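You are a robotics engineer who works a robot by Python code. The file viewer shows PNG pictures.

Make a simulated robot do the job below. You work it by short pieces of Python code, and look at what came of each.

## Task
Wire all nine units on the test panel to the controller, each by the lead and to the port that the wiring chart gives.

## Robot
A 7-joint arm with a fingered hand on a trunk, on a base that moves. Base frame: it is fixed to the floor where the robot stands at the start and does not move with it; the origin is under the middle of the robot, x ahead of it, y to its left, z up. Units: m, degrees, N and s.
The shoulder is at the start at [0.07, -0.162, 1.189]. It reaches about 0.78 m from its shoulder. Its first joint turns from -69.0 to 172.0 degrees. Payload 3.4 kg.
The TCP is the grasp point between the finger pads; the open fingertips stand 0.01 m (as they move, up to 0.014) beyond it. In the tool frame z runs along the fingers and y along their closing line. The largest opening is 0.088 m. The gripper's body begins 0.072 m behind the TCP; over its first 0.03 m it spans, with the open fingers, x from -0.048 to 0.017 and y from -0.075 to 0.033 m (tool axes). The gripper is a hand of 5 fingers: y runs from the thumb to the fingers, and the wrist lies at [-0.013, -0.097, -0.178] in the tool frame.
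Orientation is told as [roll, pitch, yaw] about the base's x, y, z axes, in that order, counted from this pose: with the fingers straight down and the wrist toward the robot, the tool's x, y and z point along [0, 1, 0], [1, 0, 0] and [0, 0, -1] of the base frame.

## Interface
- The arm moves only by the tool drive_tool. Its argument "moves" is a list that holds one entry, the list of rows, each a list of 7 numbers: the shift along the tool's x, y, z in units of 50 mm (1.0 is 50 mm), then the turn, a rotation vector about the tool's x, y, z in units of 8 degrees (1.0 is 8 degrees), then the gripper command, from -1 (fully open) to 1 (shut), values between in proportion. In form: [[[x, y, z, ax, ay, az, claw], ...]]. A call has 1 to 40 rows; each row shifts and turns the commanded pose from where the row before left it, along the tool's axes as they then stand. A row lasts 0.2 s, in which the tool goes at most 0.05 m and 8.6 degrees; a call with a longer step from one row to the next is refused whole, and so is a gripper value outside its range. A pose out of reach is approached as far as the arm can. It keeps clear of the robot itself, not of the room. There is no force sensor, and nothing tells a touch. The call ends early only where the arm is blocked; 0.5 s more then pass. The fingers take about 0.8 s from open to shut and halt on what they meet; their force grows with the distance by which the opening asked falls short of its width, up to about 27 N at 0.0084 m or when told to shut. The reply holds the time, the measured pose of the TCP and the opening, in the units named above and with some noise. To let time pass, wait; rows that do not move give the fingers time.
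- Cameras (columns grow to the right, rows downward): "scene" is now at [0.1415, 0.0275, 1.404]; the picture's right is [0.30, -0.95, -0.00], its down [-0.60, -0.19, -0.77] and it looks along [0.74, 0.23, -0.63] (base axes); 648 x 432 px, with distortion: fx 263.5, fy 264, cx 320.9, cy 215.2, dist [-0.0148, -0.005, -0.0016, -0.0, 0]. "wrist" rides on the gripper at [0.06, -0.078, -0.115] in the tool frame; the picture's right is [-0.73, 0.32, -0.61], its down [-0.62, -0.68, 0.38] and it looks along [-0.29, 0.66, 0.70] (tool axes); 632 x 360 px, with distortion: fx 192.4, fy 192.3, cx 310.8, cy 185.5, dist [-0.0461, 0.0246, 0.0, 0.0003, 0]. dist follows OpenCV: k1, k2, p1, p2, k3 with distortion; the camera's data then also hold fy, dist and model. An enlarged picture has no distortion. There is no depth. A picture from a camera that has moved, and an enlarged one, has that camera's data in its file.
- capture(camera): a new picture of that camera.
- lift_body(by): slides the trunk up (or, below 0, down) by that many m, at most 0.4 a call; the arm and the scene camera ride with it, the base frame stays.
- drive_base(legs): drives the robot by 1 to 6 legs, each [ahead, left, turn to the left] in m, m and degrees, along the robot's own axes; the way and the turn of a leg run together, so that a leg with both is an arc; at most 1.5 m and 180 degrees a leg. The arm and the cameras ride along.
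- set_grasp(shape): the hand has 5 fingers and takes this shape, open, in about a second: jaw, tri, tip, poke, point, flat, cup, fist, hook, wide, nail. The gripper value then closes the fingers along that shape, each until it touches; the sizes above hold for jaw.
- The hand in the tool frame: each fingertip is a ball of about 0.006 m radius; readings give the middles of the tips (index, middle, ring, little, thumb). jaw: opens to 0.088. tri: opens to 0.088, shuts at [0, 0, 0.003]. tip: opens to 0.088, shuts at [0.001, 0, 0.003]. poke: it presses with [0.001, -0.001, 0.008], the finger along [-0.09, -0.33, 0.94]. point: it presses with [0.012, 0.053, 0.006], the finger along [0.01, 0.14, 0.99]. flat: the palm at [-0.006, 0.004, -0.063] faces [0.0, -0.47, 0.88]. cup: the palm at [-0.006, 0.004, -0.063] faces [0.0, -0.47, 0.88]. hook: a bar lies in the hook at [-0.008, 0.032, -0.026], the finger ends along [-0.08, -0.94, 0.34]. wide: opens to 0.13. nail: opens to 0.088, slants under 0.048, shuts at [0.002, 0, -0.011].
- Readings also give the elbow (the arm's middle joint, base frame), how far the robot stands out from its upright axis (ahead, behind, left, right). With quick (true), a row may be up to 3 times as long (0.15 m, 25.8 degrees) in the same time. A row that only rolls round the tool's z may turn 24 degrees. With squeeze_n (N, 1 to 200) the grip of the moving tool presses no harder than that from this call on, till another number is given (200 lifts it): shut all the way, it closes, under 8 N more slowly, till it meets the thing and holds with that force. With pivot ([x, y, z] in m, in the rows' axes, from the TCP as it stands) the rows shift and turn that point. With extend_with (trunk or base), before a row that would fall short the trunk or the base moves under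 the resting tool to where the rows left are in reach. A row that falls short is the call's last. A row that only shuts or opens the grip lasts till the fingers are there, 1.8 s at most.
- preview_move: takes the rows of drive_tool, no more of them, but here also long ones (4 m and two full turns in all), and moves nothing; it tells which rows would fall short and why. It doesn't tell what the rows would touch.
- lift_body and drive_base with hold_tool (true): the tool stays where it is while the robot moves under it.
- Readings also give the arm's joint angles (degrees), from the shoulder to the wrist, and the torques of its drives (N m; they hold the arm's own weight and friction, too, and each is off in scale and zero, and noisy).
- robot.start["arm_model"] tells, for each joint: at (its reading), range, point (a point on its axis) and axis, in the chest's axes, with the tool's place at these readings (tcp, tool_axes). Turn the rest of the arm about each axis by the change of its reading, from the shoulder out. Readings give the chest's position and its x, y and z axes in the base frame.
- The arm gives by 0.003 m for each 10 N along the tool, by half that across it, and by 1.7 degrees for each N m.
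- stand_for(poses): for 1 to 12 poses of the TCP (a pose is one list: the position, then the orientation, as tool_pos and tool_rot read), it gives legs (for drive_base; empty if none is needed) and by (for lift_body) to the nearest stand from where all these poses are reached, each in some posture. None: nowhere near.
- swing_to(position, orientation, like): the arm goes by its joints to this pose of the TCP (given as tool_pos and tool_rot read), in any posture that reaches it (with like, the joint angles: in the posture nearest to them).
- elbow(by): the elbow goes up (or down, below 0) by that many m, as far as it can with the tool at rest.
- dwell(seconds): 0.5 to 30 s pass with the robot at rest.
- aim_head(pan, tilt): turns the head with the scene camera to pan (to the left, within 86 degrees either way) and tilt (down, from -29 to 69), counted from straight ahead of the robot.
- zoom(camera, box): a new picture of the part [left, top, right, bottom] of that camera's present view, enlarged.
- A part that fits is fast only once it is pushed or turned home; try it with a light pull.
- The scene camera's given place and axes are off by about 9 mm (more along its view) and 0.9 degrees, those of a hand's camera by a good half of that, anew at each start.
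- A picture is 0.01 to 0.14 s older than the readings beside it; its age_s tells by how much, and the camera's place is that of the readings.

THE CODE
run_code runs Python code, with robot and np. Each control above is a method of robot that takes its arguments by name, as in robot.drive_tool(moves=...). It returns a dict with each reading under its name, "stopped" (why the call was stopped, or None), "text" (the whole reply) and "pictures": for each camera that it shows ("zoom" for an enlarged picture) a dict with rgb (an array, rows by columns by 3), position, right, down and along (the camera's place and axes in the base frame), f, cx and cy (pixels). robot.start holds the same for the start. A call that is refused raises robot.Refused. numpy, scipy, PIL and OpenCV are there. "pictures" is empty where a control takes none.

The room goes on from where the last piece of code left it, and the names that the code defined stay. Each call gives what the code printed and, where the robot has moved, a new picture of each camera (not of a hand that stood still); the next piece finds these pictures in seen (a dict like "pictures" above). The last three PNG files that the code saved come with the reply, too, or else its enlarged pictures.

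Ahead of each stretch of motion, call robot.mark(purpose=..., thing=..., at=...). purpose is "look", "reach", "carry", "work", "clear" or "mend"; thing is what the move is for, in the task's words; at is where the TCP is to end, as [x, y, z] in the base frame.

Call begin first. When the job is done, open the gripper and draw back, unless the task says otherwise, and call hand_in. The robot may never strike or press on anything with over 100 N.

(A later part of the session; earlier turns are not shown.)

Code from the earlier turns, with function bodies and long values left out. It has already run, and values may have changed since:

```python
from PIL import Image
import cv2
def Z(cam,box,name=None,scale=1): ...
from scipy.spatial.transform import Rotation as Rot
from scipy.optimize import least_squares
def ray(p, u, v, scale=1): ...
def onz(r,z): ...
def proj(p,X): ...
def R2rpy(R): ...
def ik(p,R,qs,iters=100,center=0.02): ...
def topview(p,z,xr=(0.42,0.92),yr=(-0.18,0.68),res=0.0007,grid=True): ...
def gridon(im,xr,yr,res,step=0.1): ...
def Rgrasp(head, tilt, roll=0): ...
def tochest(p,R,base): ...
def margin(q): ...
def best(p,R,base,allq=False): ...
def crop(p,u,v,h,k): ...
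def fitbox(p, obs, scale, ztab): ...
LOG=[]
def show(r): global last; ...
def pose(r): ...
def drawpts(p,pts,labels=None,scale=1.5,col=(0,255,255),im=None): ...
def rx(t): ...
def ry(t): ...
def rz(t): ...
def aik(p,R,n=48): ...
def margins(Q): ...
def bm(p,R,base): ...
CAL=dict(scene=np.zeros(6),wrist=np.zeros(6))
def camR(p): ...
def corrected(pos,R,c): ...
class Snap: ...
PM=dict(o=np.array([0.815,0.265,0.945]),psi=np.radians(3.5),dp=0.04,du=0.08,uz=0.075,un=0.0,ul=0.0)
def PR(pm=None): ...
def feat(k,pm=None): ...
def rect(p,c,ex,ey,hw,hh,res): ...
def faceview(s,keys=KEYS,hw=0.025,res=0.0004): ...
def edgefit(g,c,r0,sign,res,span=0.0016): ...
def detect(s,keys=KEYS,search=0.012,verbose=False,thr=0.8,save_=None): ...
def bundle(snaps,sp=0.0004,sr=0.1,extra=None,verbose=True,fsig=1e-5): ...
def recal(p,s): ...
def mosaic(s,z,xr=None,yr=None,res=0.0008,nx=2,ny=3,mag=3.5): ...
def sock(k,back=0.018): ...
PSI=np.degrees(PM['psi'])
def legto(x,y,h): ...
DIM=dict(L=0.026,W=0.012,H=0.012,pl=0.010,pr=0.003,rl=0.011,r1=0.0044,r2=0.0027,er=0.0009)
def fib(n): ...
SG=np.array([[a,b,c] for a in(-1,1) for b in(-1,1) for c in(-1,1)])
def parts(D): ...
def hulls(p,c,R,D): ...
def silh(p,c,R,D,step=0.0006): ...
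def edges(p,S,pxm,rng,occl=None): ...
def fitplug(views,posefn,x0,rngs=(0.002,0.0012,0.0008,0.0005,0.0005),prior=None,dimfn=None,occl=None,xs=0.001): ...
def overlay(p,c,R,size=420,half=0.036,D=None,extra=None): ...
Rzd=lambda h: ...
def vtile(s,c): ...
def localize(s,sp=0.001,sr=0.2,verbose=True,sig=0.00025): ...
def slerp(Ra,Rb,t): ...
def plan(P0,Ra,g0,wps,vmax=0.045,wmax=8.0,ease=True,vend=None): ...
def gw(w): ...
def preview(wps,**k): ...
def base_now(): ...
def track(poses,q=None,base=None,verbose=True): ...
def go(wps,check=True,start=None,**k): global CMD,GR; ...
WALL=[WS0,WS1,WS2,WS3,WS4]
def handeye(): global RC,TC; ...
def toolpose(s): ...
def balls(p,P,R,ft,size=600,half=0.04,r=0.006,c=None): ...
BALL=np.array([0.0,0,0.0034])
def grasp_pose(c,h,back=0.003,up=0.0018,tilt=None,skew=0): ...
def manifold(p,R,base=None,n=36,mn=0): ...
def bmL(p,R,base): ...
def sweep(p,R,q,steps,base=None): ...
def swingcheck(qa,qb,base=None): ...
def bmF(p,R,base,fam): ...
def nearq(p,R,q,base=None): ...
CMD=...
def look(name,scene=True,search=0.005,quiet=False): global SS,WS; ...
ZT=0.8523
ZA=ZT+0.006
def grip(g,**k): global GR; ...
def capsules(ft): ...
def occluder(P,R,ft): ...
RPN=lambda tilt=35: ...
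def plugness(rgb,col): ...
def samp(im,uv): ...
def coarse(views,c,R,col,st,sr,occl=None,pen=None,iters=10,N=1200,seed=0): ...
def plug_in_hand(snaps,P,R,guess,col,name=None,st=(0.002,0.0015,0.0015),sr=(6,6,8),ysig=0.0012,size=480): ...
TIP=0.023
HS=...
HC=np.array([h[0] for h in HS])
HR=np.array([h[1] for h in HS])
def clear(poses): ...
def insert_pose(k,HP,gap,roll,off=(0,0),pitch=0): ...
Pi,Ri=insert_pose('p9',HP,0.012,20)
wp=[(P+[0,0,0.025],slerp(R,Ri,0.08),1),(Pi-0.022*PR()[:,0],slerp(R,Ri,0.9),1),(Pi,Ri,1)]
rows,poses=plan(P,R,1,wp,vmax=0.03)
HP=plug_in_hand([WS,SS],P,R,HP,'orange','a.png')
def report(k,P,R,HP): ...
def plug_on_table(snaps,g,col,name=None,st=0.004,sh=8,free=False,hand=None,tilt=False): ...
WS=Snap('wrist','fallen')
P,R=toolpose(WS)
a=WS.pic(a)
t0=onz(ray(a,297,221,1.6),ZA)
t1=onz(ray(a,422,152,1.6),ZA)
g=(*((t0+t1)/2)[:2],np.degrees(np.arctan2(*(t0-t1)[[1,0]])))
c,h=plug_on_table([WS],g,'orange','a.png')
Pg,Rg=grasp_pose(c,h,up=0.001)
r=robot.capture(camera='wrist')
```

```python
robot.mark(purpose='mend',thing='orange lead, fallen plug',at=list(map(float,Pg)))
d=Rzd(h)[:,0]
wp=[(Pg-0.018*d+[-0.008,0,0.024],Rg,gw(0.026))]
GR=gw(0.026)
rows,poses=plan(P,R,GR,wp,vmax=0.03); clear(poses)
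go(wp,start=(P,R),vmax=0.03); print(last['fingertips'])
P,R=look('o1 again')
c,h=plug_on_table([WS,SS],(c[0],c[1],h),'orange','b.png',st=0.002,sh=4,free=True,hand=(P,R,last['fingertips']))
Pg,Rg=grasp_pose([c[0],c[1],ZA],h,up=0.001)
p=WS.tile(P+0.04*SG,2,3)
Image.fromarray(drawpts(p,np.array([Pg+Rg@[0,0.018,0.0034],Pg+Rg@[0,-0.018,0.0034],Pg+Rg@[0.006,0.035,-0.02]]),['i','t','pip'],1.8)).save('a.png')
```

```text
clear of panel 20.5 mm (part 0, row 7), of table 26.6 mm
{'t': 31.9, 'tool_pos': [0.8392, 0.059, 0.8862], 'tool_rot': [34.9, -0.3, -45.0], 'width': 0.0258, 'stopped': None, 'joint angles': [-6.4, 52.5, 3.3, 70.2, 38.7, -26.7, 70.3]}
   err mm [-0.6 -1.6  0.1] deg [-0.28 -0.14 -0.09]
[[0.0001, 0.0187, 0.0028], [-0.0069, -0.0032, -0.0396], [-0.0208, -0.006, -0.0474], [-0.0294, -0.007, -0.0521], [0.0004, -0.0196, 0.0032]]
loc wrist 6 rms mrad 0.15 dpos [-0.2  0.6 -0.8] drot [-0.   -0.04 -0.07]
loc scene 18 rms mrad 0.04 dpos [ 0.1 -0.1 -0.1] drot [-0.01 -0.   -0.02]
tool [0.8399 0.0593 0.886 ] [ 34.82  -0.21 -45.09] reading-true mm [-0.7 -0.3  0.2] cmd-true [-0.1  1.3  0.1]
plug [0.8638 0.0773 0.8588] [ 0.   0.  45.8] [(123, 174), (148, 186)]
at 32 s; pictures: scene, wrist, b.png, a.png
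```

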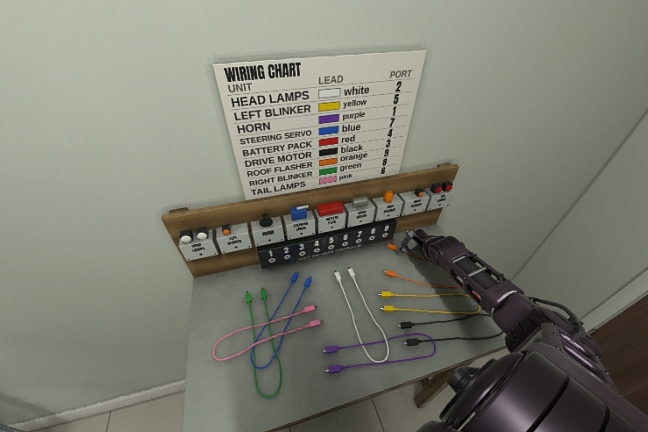

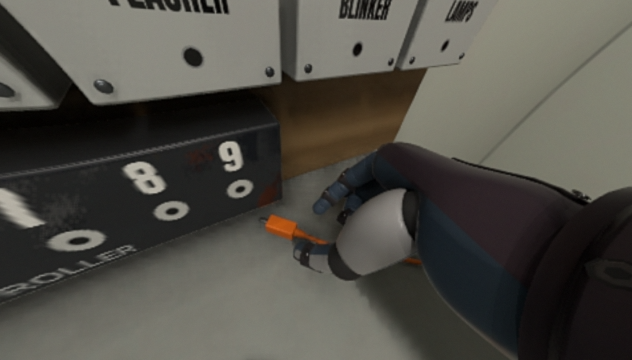

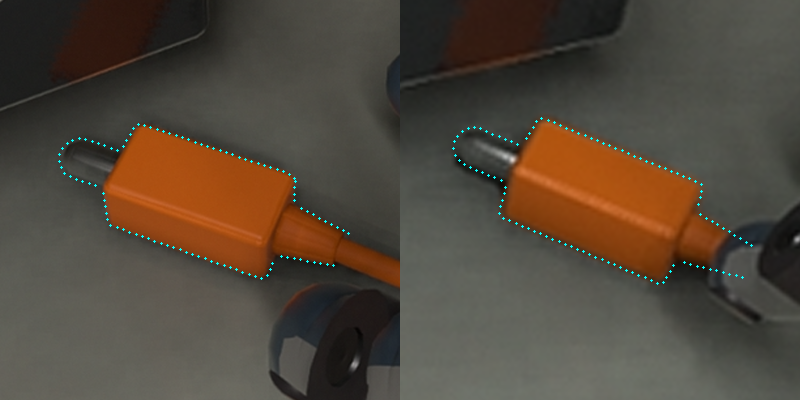

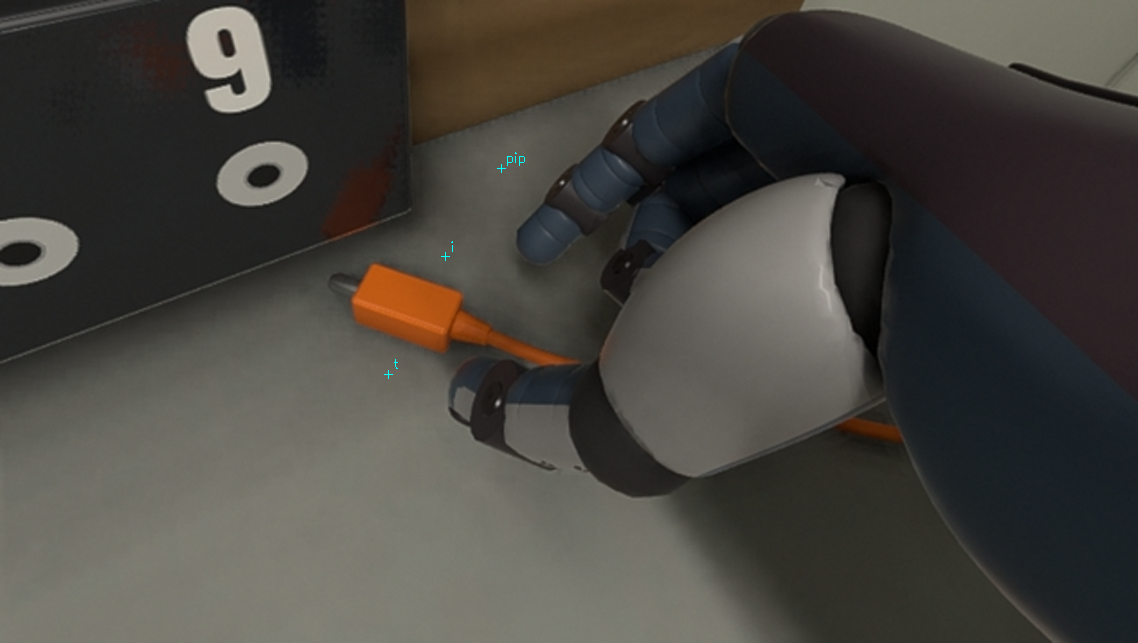

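```python
Pg,Rg=grasp_pose([c[0],c[1],ZA],h,up=0.0009,back=0.0025)
go([(Pg-0.003*Rzd(h)[:,0]+[0,0,0.012],Rg,gw(0.025)),(Pg,Rg,gw(0.023))],start=(P,R),vmax=0.012)
grip(1.0,squeeze_n=7)
P,R=look('o1 shut2')
HP=plug_in_hand([WS,SS],P,R,(R.T@(np.array([c[0],c[1],ZA])-P),R.T@Rzd(h)),'orange','a.png'); print(P+R@HP[0], 'ball height',(P+R@BALL)[2]-ZT)
```

```text
{'t': 33.5, 'tool_pos': [0.8619, 0.0749, 0.8612], 'tool_rot': [34.9, 0.1, -44.3], 'width': 0.022, 'stopped': None, 'joint angles': [3.6, 49.3, -3.9, 60.0, 41.0, -23.1, 64.2]}
   err mm [ 1.2  0.8 -0.8] deg [-0.    0.14 -0.07]
{'t': 34.8, 'tool_pos': [0.8617, 0.0748, 0.8611], 'tool_rot': [34.9, 0.1, -44.3], 'width': 0.0101, 'stopped': None, 'joint angles': [3.6, 49.3, -3.9, 60.0, 41.0, -23.2, 64.3]}
[0.0003, 0.0089, 0.0026] [0.0012, -0.0117, 0.0013]
loc wrist 3 rms mrad 0.05 dpos [-1.1  0.5  0.3] drot [0.03 0.06 0.08]
loc scene 18 rms mrad 0.04 dpos [ 0.1 -0.1 -0. ] drot [-0.01  0.   -0.02]
tool [0.8609 0.0744 0.8609] [ 34.85   0.07 -44.25] reading-true mm [0.8 0.4 0.2] cmd-true [-0.2 -0.4  1. ]
in hand c [ 2.4 -2.4  2.5] tip [20.3 -1.3 16.8] roll,pitch,yaw vs nominal [ 1.6  3.5 -2.7] [(67, 178), (67, 183)] | index,thumb in plug [ -1.  -11.4  -1. ] [-2.1  9.2 -0.1]
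[0.8615 0.0785 0.8603] ball height 0.005852636017803614
at 35 s; pictures: scene, wrist, a.png
```

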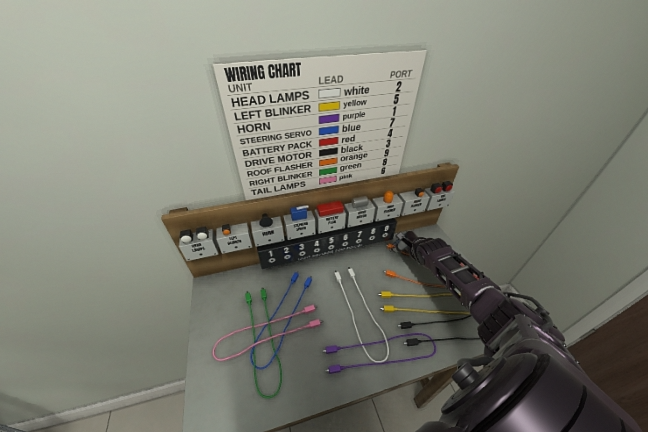

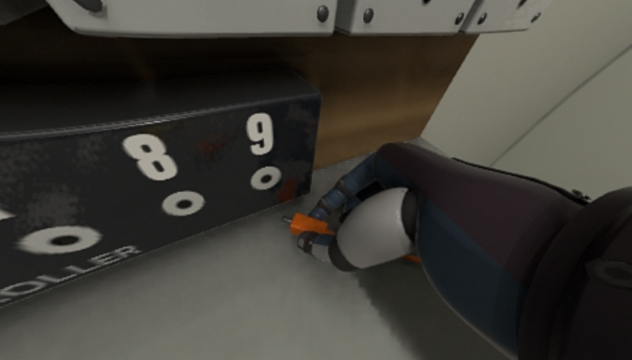

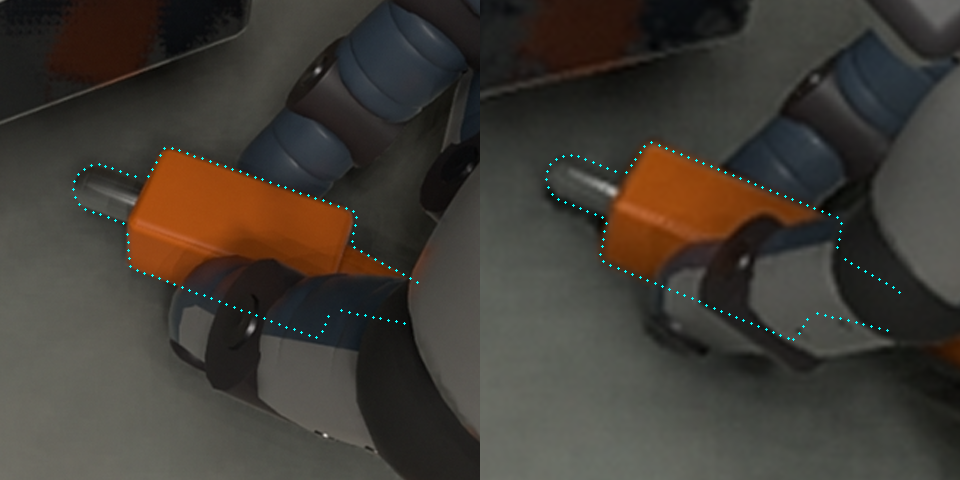

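```python
Pi,Ri=insert_pose('p9',HP,0.012,20)
n=PR()[:,0]
wp=[(P+[-0.016,-0.004,0.014],slerp(R,Ri,0.1),1),(Pi-0.008*n+[0,-0.004,-0.004],slerp(R,Ri,0.8),1),(Pi,Ri,1)]
rows,poses=plan(P,R,1,wp,vmax=0.02); clear(poses)
robot.mark(purpose='carry',thing='orange lead to port 9',at=list(map(float,Pi)))
go(wp,start=(P,R),vmax=0.02); print(last['fingertips'][0],last['fingertips'][4])
P,R=look('o1 pre-ins')
HP=plug_in_hand([WS],P,R,HP,'orange','a.png')
report('p9',P,R,HP)
Image.fromarray(drawpts(WS.tile(np.array([P+R@HP[0],feat('p9'),feat('p8')]),12,4),np.array([feat('p9'),feat('p8')]),None,1.8)).save('b.png')
```

```text
clear of panel 6.6 mm (part 0, row 0), of table 6.9 mm
{'t': 36.8, 'tool_pos': [0.841, 0.096, 0.9048], 'tool_rot': [39.9, 20.0, -83.3], 'width': 0.0102, 'stopped': None, 'joint angles': [2.3, 34.2, 18.2, 84.3, 11.5, -64.1, 108.2]}
   err mm [ 0.  -0.8  0.3] deg [ 0.06 -0.33 -0.01]
[0.0003, 0.0089, 0.0026] [0.0002, -0.0115, 0.0026]
loc wrist 5 rms mrad 0.14 dpos [-0.3  0.6  0.5] drot [ 0.06 -0.08  0.01]
loc scene 18 rms mrad 0.04 dpos [ 0.  -0.1 -0. ] drot [-0.01 -0.   -0.02]
tool [0.8401 0.0969 0.9051] [ 39.99  20.   -83.19] reading-true mm [ 0.9 -0.9 -0.3] cmd-true [ 0.9 -0.1 -0.6]
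in hand c [ 1.7 -1.4  4.3] tip [19.9 -0.9 18.3] roll,pitch,yaw vs nominal [ 6.3  2.7 -1.1] [(82, 178)] | index,thumb in plug [ -1.9 -10.2   1.6] [-2.4 10.1 -0.7]
tip rel p9 (in,left,up) mm [-12.23   0.31  -0.71] axis yaw 1.3, up 1.8 deg
at 37 s; pictures: scene, wrist, a.png, b.png
```

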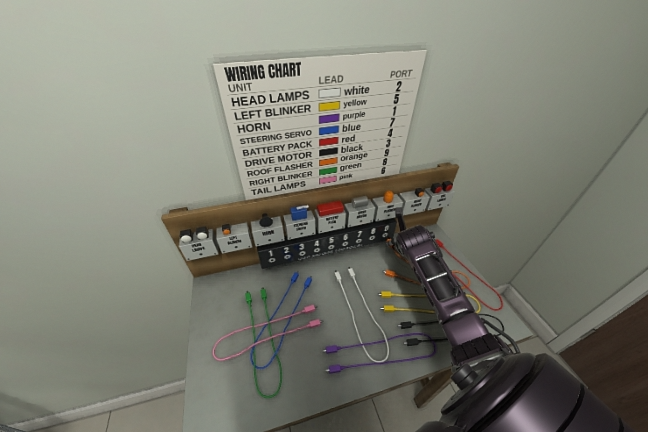

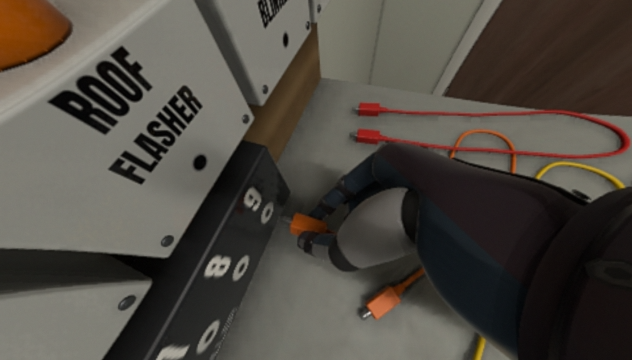

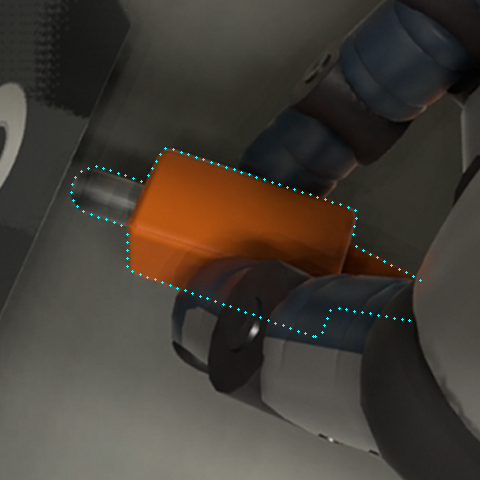

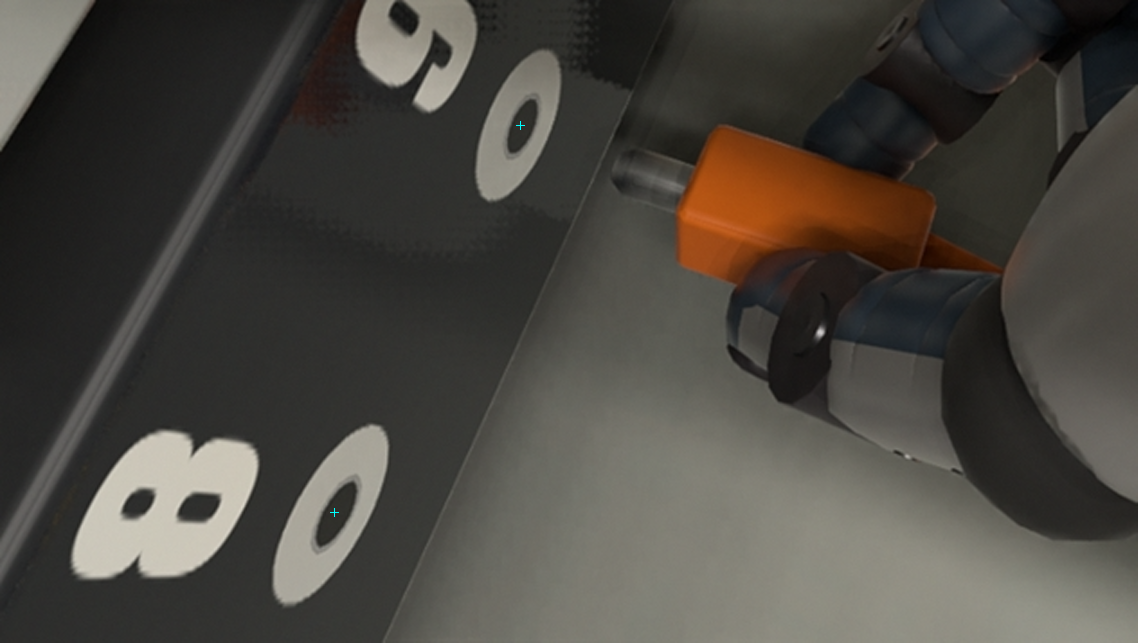

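```python
robot.mark(purpose='work',thing='orange lead into port 9',at=list(map(float,insert_pose('p9',HP,-0.011,20)[0])))
Pa,Ra=insert_pose('p9',HP,0.003,20); Pb,Rb=insert_pose('p9',HP,-0.004,20)
go([(Pa,Ra,1),(Pb,Rb,1)],start=(P,R),vmax=0.005); print(last['fingertips'][0],last['fingertips'][4])
def sockview(k,name,P,R,HP,scale=1.5):
    p=WS.tile(np.array([P+R@HP[0]-0.02*PR()[:,0],feat(k)+0.012*PR()[:,0]]),14,6)
    im=np.clip(255*(p['rgb']/255.)**0.7,0,255).astype(np.uint8); p=dict(p,rgb=im)
    im=drawpts(p,np.array([feat(k)]),None,scale); S,_=silh(p,P+R@HP[0],R@HP[1],DIM,0.001)
    for q in (S[:,4:6]+0.5)*scale-0.5: cv2.circle(im,(int(round(q[0])),int(round(q[1]))),1,(0,255,255),-1)
    Image.fromarray(im).save(name)
P,R=look('o1 in4',scene=False)
sockview('p9','a.png',P,R,HP); report('p9',P,R,HP)
```

```text
{'t': 38.2, 'tool_pos': [0.8564, 0.0984, 0.9058], 'tool_rot': [37.6, 20.1, -85.5], 'width': 0.0103, 'stopped': None, 'joint angles': [7.6, 34.6, 16.0, 79.8, 10.4, -66.7, 108.0]}
   err mm [ 0.1  0.2 -0.8] deg [ 0.07  0.46 -0.15]
[0.0003, 0.0089, 0.0026] [-0.0006, -0.0114, 0.002]
loc wrist 3 rms mrad 0.02 dpos [0.2 0.9 0.2] drot [-0.02 -0.07 -0.08]
tool [0.8549 0.0976 0.9062] [ 37.57  20.12 -85.48] reading-true mm [ 1.5  0.8 -0.4] cmd-true [1.4 0.6 0.4]
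tip rel p9 (in,left,up) mm [ 2.56 -0.59 -0.6 ] axis yaw -0.1, up -0.5 deg
at 38 s; pictures: scene, wrist, a.png
```

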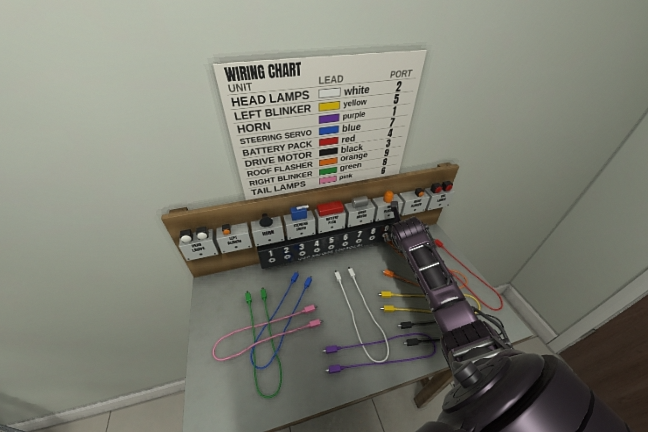

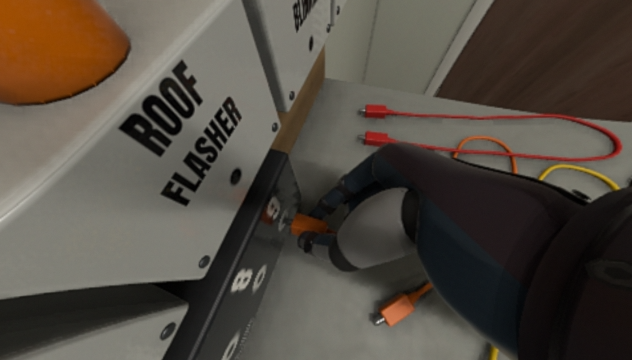

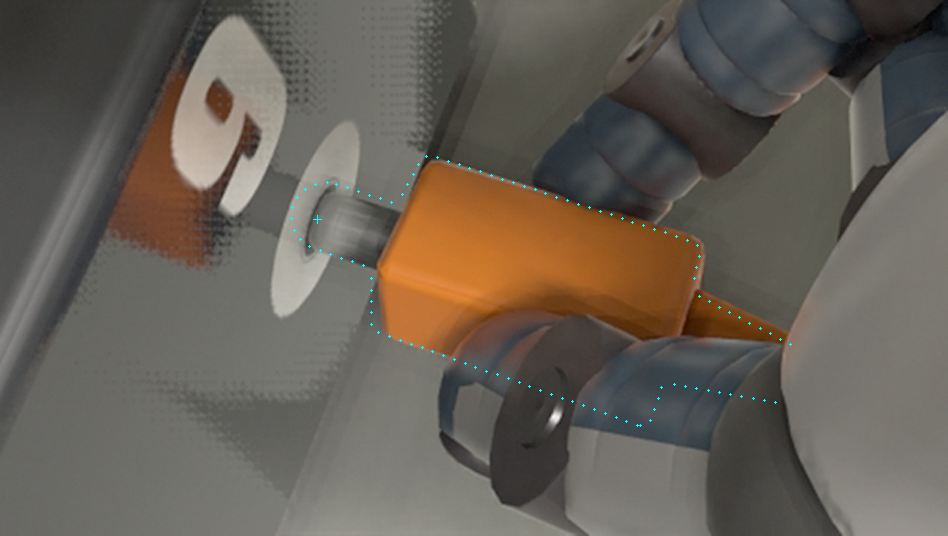

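```python
SOCK=None
_occ0=occluder
def occluder(P,R,ft):
    f=_occ0(P,R,ft)
    if SOCK is None: return f
    C=feat(SOCK)+np.outer(np.linspace(0.002,0.012,6),PR()[:,0])
    def g(p,q):
        uv=proj(p,C); rp=0.0046*p['f']/((C-p['position'])@p['along'])
        return f(p,q)|(np.linalg.norm(q[:,None]-uv[None],axis=2)<rp[None]).any(1)
    return g
SOCK='p9'
H2=plug_in_hand([WS],P,R,HP,'orange',st=(0.001,0.001,0.001),sr=(4,4,4)); report('p9',P,R,H2)
n=PR()[:,0]
def push(d,vmax=0.004,extra=(0,0),**k):
    return go([(CMD[0]+PR()@np.array([d,*extra]),CMD[1],GR)],start=CMD,vmax=vmax,check=False,**k)
push(0.005); print(last['fingertips'][0],last['fingertips'][4],last['joint torques'])
P,R=look('o1 in9',scene=False)
H2=plug_in_hand([WS],P,R,H2,'orange',st=(0.002,0.001,0.001),sr=(4,6,6)); report('p9',P,R,H2)
sockview('p9','a.png',P,R,H2)
```

```text
in hand c [ 1.3 -1.2  3.8] tip [18.2 -0.  19.3] roll,pitch,yaw vs nominal [ 6.8  7.5 -2.9] [(68, 174)] | index,thumb in plug [ -1.  -10.1   1.5] [-3.1 10.  -1.2]
tip rel p9 (in,left,up) mm [ 1.86 -0.8  -2.62] axis yaw -0.2, up -5.6 deg
{'t': 38.8, 'tool_pos': [0.8602, 0.0976, 0.9066], 'tool_rot': [37.6, 20.1, -85.5], 'width': 0.0103, 'stopped': None, 'joint angles': [8.7, 34.7, 15.6, 78.5, 10.3, -66.4, 107.6]}
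   err mm [-1.1 -1.  -0. ] deg [ 0.07  0.46 -0.15]
[0.0013, 0.0097, 0.0025] [-0.0012, -0.011, 0.0019] [8.32, 9.45, 2.58, 5.03, 0.03, 1.31, 0.03]
loc wrist 3 rms mrad 0.01 dpos [ 0.   1.5 -0.5] drot [-0.02 -0.05 -0.02]
tool [0.8584 0.0969 0.9073] [ 37.57  20.08 -85.45] reading-true mm [ 1.8  0.7 -0.7] cmd-true [ 2.9  1.6 -0.7]
in hand c [ 0.4 -1.1  3. ] tip [16.3 -0.5 19.6] roll,pitch,yaw vs nominal [ 5.1 11.2 -1.7] [(64, 173)] | index,thumb in plug [  0.6 -10.7   2. ] [-2.2  9.7 -1.3]
tip rel p9 (in,left,up) mm [ 3.93 -0.83 -2.7 ] axis yaw 2.3, up -8.7 deg
at 39 s; pictures: scene, wrist, a.png
```

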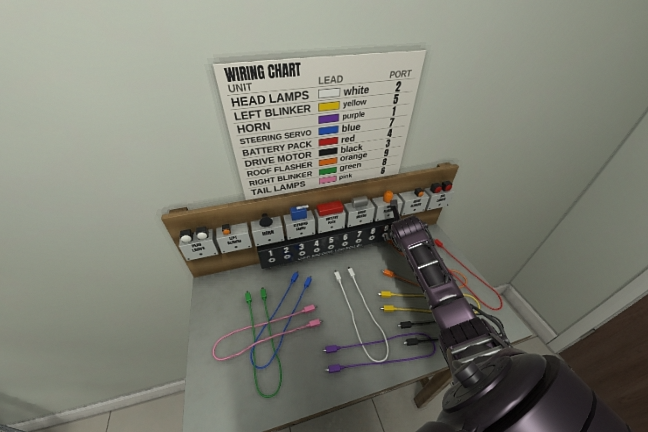

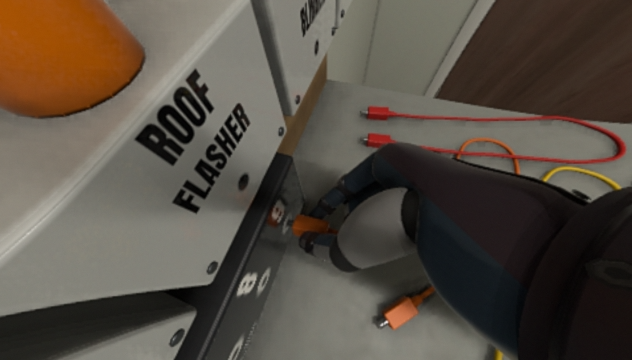

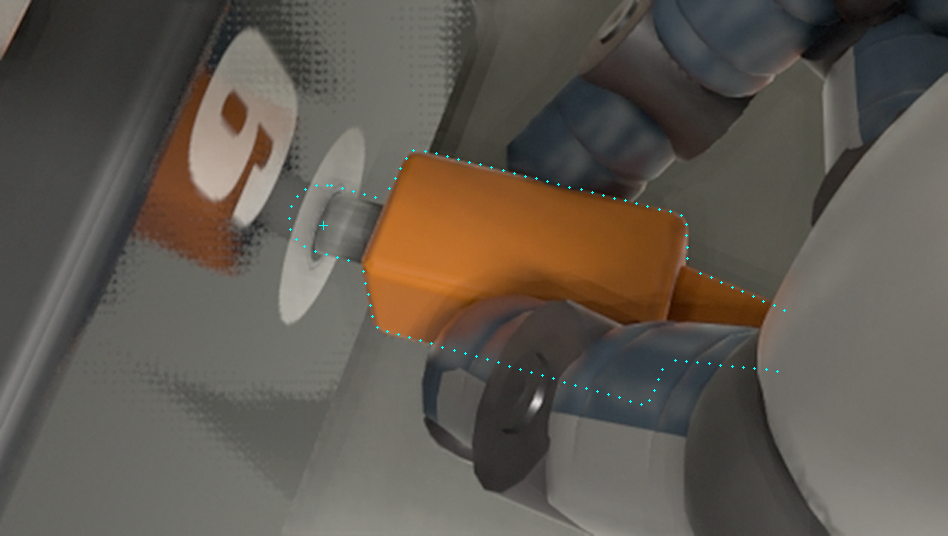

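```python
print([ (i,s.name,len(s.obs)) for i,s in enumerate(WALL)])
byname={s.name:s for s in WALL}; byname['fallen']=None
SOCK=None
def views_of(c,names):
    out=[]
    for s in WALL:
        if s.name in names:
            v=vtile(s,c)
            if v is not None:
                P_,R_=toolpose(s); v['occ']=_occ0(P_,R_,s.read['fingertips']); v['name']=s.name; out.append(v)
    return out
def anytile(s,c):
    best=None
    for t in s.tiles:
        p=s.pic(t); uv=proj(p,c+0.012*SG); h,w=t['rgb'].shape[:2]
        if (uv>0).all() and (uv[:,0]<w).all() and (uv[:,1]<h).all() and (best is None or t['f']>best['f']): best=p
    return best
def wviews(c,names):
    out=[]
    for s in WALL:
        if s.name in names:
            v=vtile(s,c) if s.live==len(LOG) else anytile(s,c)
            if v is not None:
                P_,R_=toolpose(s); v['occ']=_occ0(P_,R_,s.read['fingertips']); v['name']=s.name; out.append(v)
    return out
DK=['L','W','H','pl','pr','er','r1','r2','rl']
def dimfit(c,h,V,keys=DK):
    pf=lambda x:(x[:3],Rzd(x[3]*1000)); df=lambda x:dict(DIM,**dict(zip(keys,x[4:])))
    x0=np.r_[c,h/1000,[DIM[k] for k in keys]]
    x,q=fitplug(V,pf,x0,rngs=(0.0008,0.0005,0.0004,0.0004),dimfn=df,occl=lambda p,q:p['occ'](p,q) if 'occ' in p else np.zeros(len(q),bool),prior=lambda x:(x[4:]-x0[4:])/0.0004)
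    print([v.get('name') for v in V],x[:4],{k:round(float(v*1e3),2) for k,v in zip(keys,x[4:])},q); return x,df(x)
V=wviews(np.array([0.8048,0.09,ZA]),['pre-o1','o1 pre','o1 above','o1 down'])
x,D=dimfit([0.8048,0.09,ZA],69.7,V); ims=[overlay(v,x[:3],Rzd(x[3]*1000),380,0.027,D) for v in V]
V=wviews(np.array([0.8638,0.0773,ZA]),['o1 again'])
x,D=dimfit([0.8638,0.0773,ZA],45.6,V,['er','pl','pr']); ims+=[overlay(v,x[:3],Rzd(x[3]*1000),380,0.027,D) for v in V]
Image.fromarray(np.hstack(ims)).save('a.png')
for l in LOG[-6:]: print(l['t'],l['joint torques'])
```

```text
[(0, 'start', 17), (1, 'lift', 17), (2, 'stand1', 12), (3, 'way1', 8), (4, 'pre-o1', 14), (5, 'o1 pre', 12), (6, 'o1 above', 8), (7, 'o1 down', 5), (8, 'o1 shut', 5), (9, 'o1 pre-ins', 4), (10, 'o1 again', 6), (11, 'o1 shut2', 3), (12, 'o1 pre-ins', 5), (13, 'o1 in4', 3), (14, 'o1 in9', 3)]
['pre-o1', 'o1 pre', 'o1 above', 'o1 down'] [0.8041 0.0903 0.8598 0.0693] {'L': 25.71, 'W': 12.73, 'H': 11.89, 'pl': 9.46, 'pr': 2.65, 'er': 1.66, 'r1': 3.87, 'r2': 2.26, 'rl': 9.98} [(83, 175), (171, 175), (107, 176), (160, 174)]
['o1 again'] [0.8656 0.0766 0.8554 0.0456] {'er': 0.22, 'pl': 10.07, 'pr': 2.7} [(164, 176)]
31.9 [3.51, 11.55, 4.35, 2.05, -0.18, 0.56, -0.02]
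33.5 [4.64, 10.78, 3.87, 2.4, -0.08, 0.6, -0.02]
34.8 [5.37, 10.88, 4.01, 2.33, -0.06, 0.58, -0.03]
36.8 [5.61, 8.88, 2.77, 3.69, -0.3, 0.39, -0.02]
38.2 [7.18, 9.48, 2.66, 4.35, -0.17, 0.84, -0.01]
38.8 [8.32, 9.45, 2.58, 5.03, 0.03, 1.31, 0.03]
at 39 s; pictures: a.png
```

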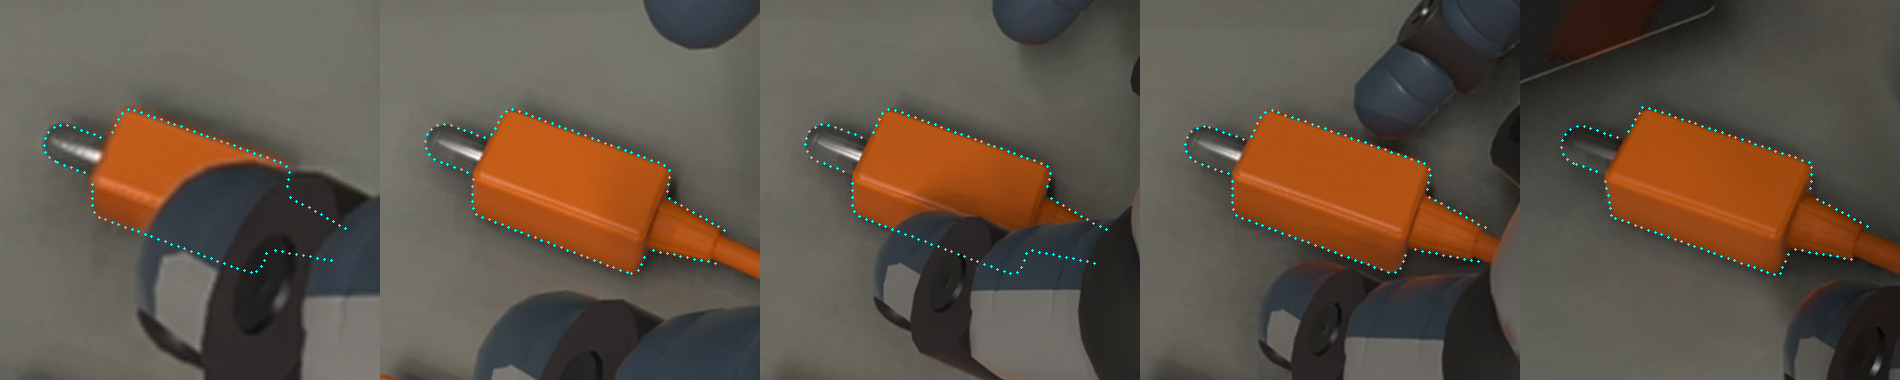

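```python
def camt(): return corrected(TC,RC,CAL['wrist'])[0]
def rescale(HP,s): return camt()+(HP[0]-camt())*s,HP[1]
def mouth(k,P,R,HP):
    Rn=PR(); ax=Rn.T@R@HP[1][:,0]; c=Rn.T@(P+R@HP[0]-feat(k)); return c-ax*c[0]/ax[0]
s=least_squares(lambda s:mouth('p9',P,R,rescale(H2,s[0]))[1:]*1e3,[1.0]).x[0]; H3=rescale(H2,s); print(s,mouth('p9',P,R,H3)*1e3); report('p9',P,R,H3)
Pa,Ra=insert_pose('p9',H3,-0.004,20); Pb,Rb=insert_pose('p9',H3,-0.009,20); print(Pa-P,Pa-CMD[0],R2rpy(Ra))
go([(Pa,Ra,1),(Pb,Rb,1)],start=CMD,vmax=0.003,wmax=3.5); print(last['fingertips'][0],last['fingertips'][4],last['joint torques'])
P,R=look('o1 in9b',scene=False); SOCK='p9'
H2=plug_in_hand([WS],P,R,H2,'orange',st=(0.002,0.001,0.001),sr=(4,6,6)); report('p9',P,R,H2); report('p9',P,R,rescale(H2,s))
sockview('p9','a.png',P,R,H2)
```

```text
0.9845106778837176 [ 0.     -0.5914  0.1062]
tip rel p9 (in,left,up) mm [ 3.61 -0.45 -0.44] axis yaw 2.3, up -8.7 deg
[ 0.0001  0.0014 -0.0033] [-0.0029 -0.0002 -0.0026] [ 46.7837  19.9915 -84.593 ]
{'t': 40.5, 'tool_pos': [0.8646, 0.0998, 0.9035], 'tool_rot': [46.4, 20.1, -84.6], 'width': 0.0103, 'stopped': None, 'joint angles': [5.8, 31.0, 18.3, 79.8, 5.4, -57.2, 112.4]}
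   err mm [ 1.2  1.1 -0.5] deg [0.07 0.37 0.12]
[0.0004, 0.0077, 0.0014] [0.0017, -0.0081, 0.0004] [6.85, 8.44, 2.35, 4.48, -0.15, 0.85, 0.0]
loc wrist 3 rms mrad 0.02 dpos [-1.1  0.5 -0.3] drot [-0.04  0.01  0.  ]
tool [0.8637 0.0992 0.9038] [ 46.5   19.93 -84.54] reading-true mm [ 0.9  0.6 -0.3] cmd-true [-0.3 -0.5  0.2]
in hand c [-0.8 -1.6 -1.5] tip [13.7  0.3 16.3] roll,pitch,yaw vs nominal [ 7.5 15.7 -4.9] [(41, 168)] | index,thumb in plug [ 3.7 -9.1  0.5] [ 2.5  6.8 -0.3]
tip rel p9 (in,left,up) mm [ 5.79 -0.84 -2.4 ] axis yaw -1.2, up -5.6 deg
tip rel p9 (in,left,up) mm [ 5.22 -0.43 -0.25] axis yaw -1.2, up -5.6 deg
at 41 s; pictures: scene, wrist, a.png
```

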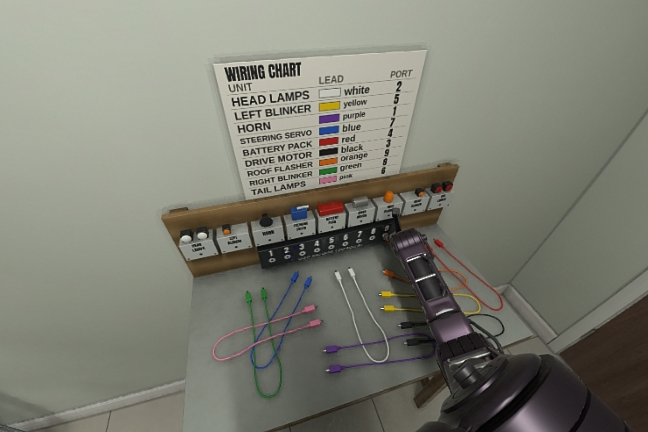

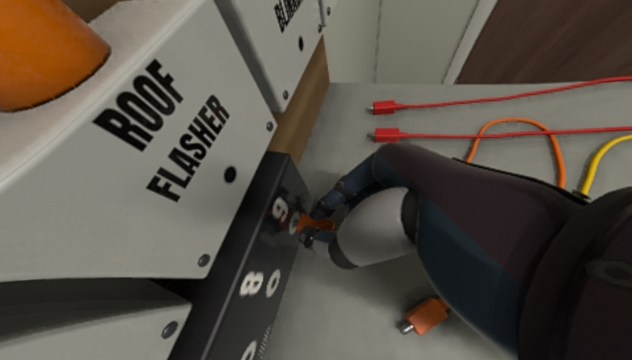

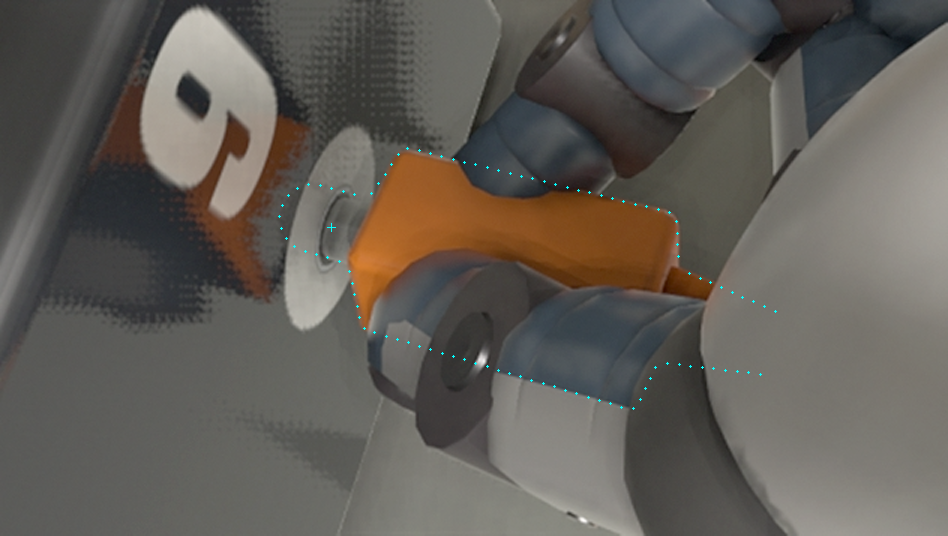

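```python
SS=Snap('scene','in9b'); detect(SS,search=0.004); localize(SS,0.0006,0.1)
ims=[]
for s_ in (WALL[12],WALL[14],WS):
    P_,R_=toolpose(s_); p=anytile(s_,P_) ; ims.append(balls(p,P_,R_,s_.read['fingertips'],560,0.028,0.005))
Image.fromarray(np.hstack(ims)).save('a.png')
p=SS.tile(P+0.03*SG,2); Image.fromarray(balls(p,P,R,last['fingertips'],800,0.05,0.005)).save('b.png')
print(last['text'])
```

```text
loc scene 17 rms mrad 0.05 dpos [ 0.1 -0.1 -0.1] drot [-0.01 -0.   -0.02]
t: 40.5
tool_pos: [0.8646, 0.0998, 0.9035]
tool_rot: [46.4, 20.1, -84.6]
width: 0.0103
shape: tip
fingertips: [[0.0004, 0.0077, 0.0014], [-0.0073, -0.0007, -0.0494], [-0.0206, -0.0019, -0.0551], [-0.0314, -0.0045, -0.0589], [0.0017, -0.0081, 0.0004]]
joint angles: [5.8, 31.0, 18.3, 79.8, 5.4, -57.2, 112.4]
joint torques: [6.85, 8.44, 2.35, 4.48, -0.15, 0.85, 0.0]
elbow: [0.4593, 0.1584, 1.0405]
joints allow a turn about the tool's z of: [90.0, -120.0]
trunk travel left (down, up): [-0.786, 0.154]
robot x, y, heading: [0.2284, 0.4242, 20.1]
stands out: [0.499, 0.261, 0.261, 0.562]
chest position: [0.232, 0.4215, 1.2991]
chest axes: [[0.9393, 0.3431, -0.0001], [-0.3431, 0.9393, 0.0022], [0.0009, -0.002, 1.0]]
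head pan, tilt: [-32.0, 42.0]
at 41 s; pictures: a.png, b.png
```

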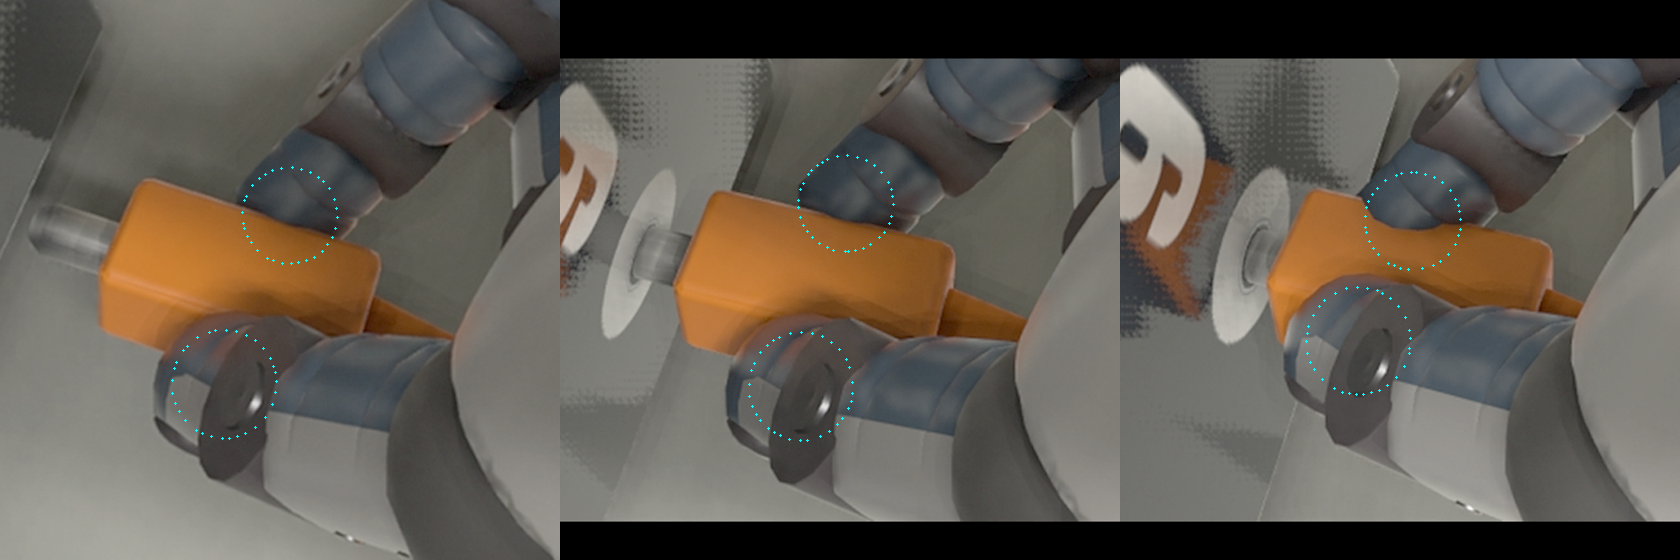

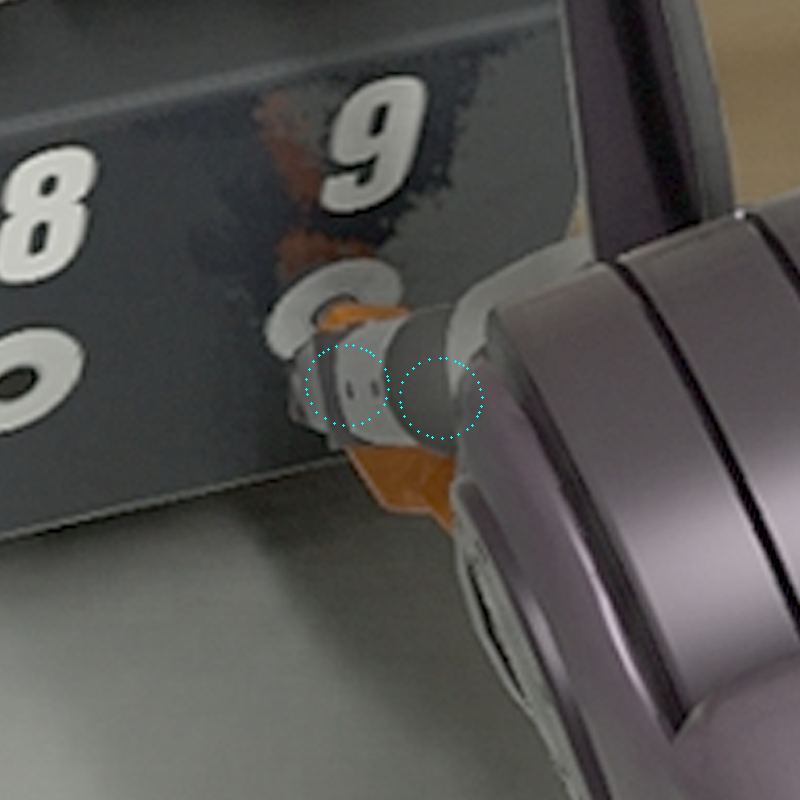

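```python
def wire(p,c,R,size=600,half=0.03,gam=0.6):
    pxm=p['f']/((c-p['position'])@p['along']); uv=proj(p,c)[0]; k=size/(2*half*pxm)
    A=np.array([[k,0,size/2-k*uv[0]],[0,k,size/2-k*uv[1]]]); im=cv2.warpAffine(p['rgb'],A,(size,size),flags=cv2.INTER_CUBIC)
    im=np.clip(255*(im/255.)**gam,0,255).astype(np.uint8); h=np.array([DIM['L'],DIM['W'],DIM['H']])/2
    q=proj(p,c+(SG*h)@R.T)@A[:,:2].T+A[:,2]
    for i in range(8):
        for j in range(i):
            if (SG[i]!=SG[j]).sum()==1: cv2.line(im,tuple(int(v*16) for v in q[i]),tuple(int(v*16) for v in q[j]),(0,255,255),1,cv2.LINE_AA,4)
    return im
Hs=rescale(H2,s); pw=WS.tile(P+R@Hs[0],8); ps=SS.tile(P+0.03*SG,2)
r1=np.hstack([wire(v,P+R@Hs[0],R@Hs[1]) for v in (pw,ps)])
H4=plug_in_hand([WS,SS],P,R,Hs,'orange',st=(0.002,0.002,0.003),sr=(10,12,8),ysig=0.003); report('p9',P,R,H4); print(mouth('p9',P,R,H4))
r2=np.hstack([wire(v,P+R@H4[0],R@H4[1]) for v in (pw,ps)])
Image.fromarray(np.vstack([r1,r2])).save('a.png')
```

```text
in hand c [-0.6 -1.9 -2. ] tip [14.1 -0.2 15.7] roll,pitch,yaw vs nominal [ 6.8 15.2 -4.6] [(42, 168), (12, 142)] | index,thumb in plug [ 4.  -9.5 -0.1] [ 2.8  6.4 -0.6]
tip rel p9 (in,left,up) mm [ 5.59 -0.64 -1.63] axis yaw -1.1, up -5.1 deg
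[ 0.     -0.0005 -0.0011]
at 41 s; pictures: a.png
```

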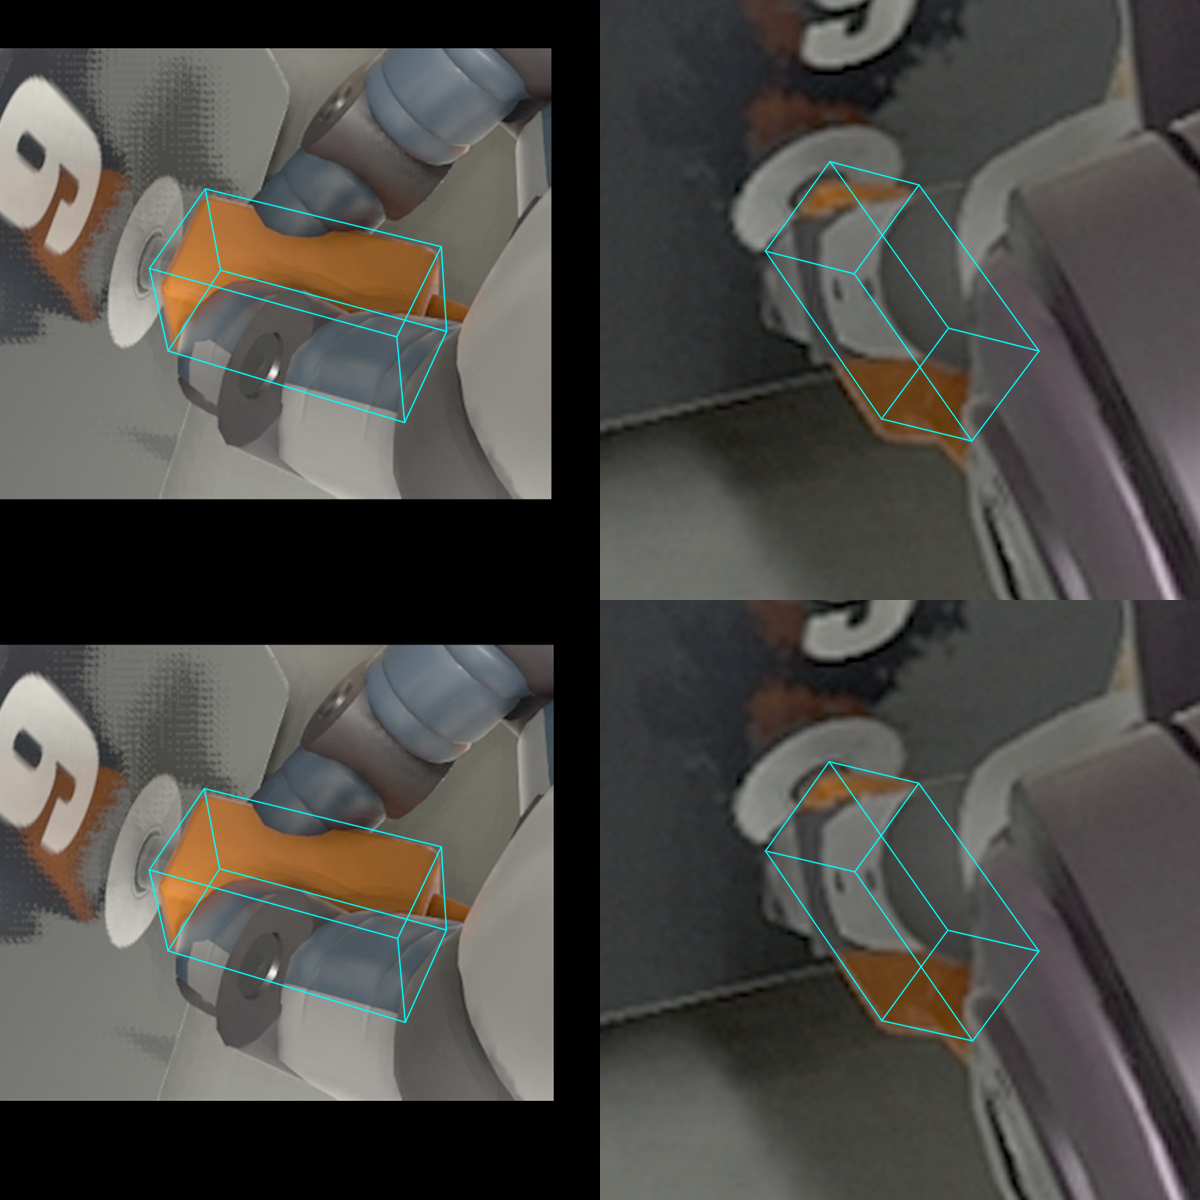

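```python
robot.mark(purpose='mend',thing='orange plug in port 9, new hold',at=list(map(float,P-0.008*n)))
grip(gw(0.021)); GR=gw(0.021)
cen=feat('p9')+n*(0.0055-TIP)
Rr=Rgrasp(PSI,38,16); Pr=cen-0.004*n-Rr@np.array([0.0005,-0.001,0.0025])
go([(Pr,Rr,GR)],start=CMD,vmax=0.006,wmax=4); print(last['fingertips'][0],last['fingertips'][4],last['joint torques'])
P,R=look('o1 regrip')
g0=(R.T@(cen-P),R.T@PR()@Rot.from_euler('x',15,degrees=True).as_matrix())
H4=plug_in_hand([WS],P,R,g0,'orange',st=(0.002,0.002,0.002),sr=(10,6,6),ysig=0.01); report('p9',P,R,H4); print(mouth('p9',P,R,H4))
pw=WS.tile(P+R@H4[0],8); ps=SS.tile(P+0.03*SG,2)
Image.fromarray(np.hstack([wire(v,P+R@H4[0],R@H4[1]) for v in (pw,ps)])).save('a.png'); sockview('p9','b.png',P,R,H4)
```

```text
{'t': 41.9, 'tool_pos': [0.8649, 0.0992, 0.9038], 'tool_rot': [46.4, 20.1, -84.6], 'width': 0.0214, 'stopped': None, 'joint angles': [5.9, 31.0, 18.3, 79.7, 5.4, -57.3, 112.4]}
[0.0, 0.0153, 0.0037] [0.0001, -0.0166, 0.0026]
{'t': 43.1, 'tool_pos': [0.857, 0.0984, 0.9058], 'tool_rot': [38.0, 16.0, -86.3], 'width': 0.0214, 'stopped': None, 'joint angles': [7.8, 33.7, 14.1, 80.4, 4.4, -66.6, 110.8]}
   err mm [ 1.3 -0.5 -0.4] deg [ 0.   -0.    0.08]
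[0.0, 0.0153, 0.0037] [0.0001, -0.0166, 0.0026] [6.53, 8.36, 2.64, 4.01, -0.37, 0.31, 0.0]
loc wrist 3 rms mrad 0.01 dpos [ 0.1 -0.1 -0.9] drot [ 0.03 -0.02 -0.1 ]
loc scene 16 rms mrad 0.04 dpos [ 0.1 -0.1 -0.1] drot [-0.02  0.   -0.02]
tool [0.8563 0.0986 0.9061] [ 37.88  15.98 -86.38] reading-true mm [ 0.7 -0.2 -0.3] cmd-true [-0.6  0.4  0.1]
in hand c [ 3.3 -0.7  5.2] tip [23.7 -3.7 15.3] roll,pitch,yaw vs nominal [13.7 -8.5  7.4] [(92, 182)] | index,thumb in plug [ -5.6 -15.    3.8] [-2.  15.9 -3.3]
tip rel p9 (in,left,up) mm [5.31 0.97 4.57] axis yaw 4.0, up 12.9 deg
[0.     0.0006 0.0034]
at 43 s; pictures: scene, wrist, a.png, b.png
```

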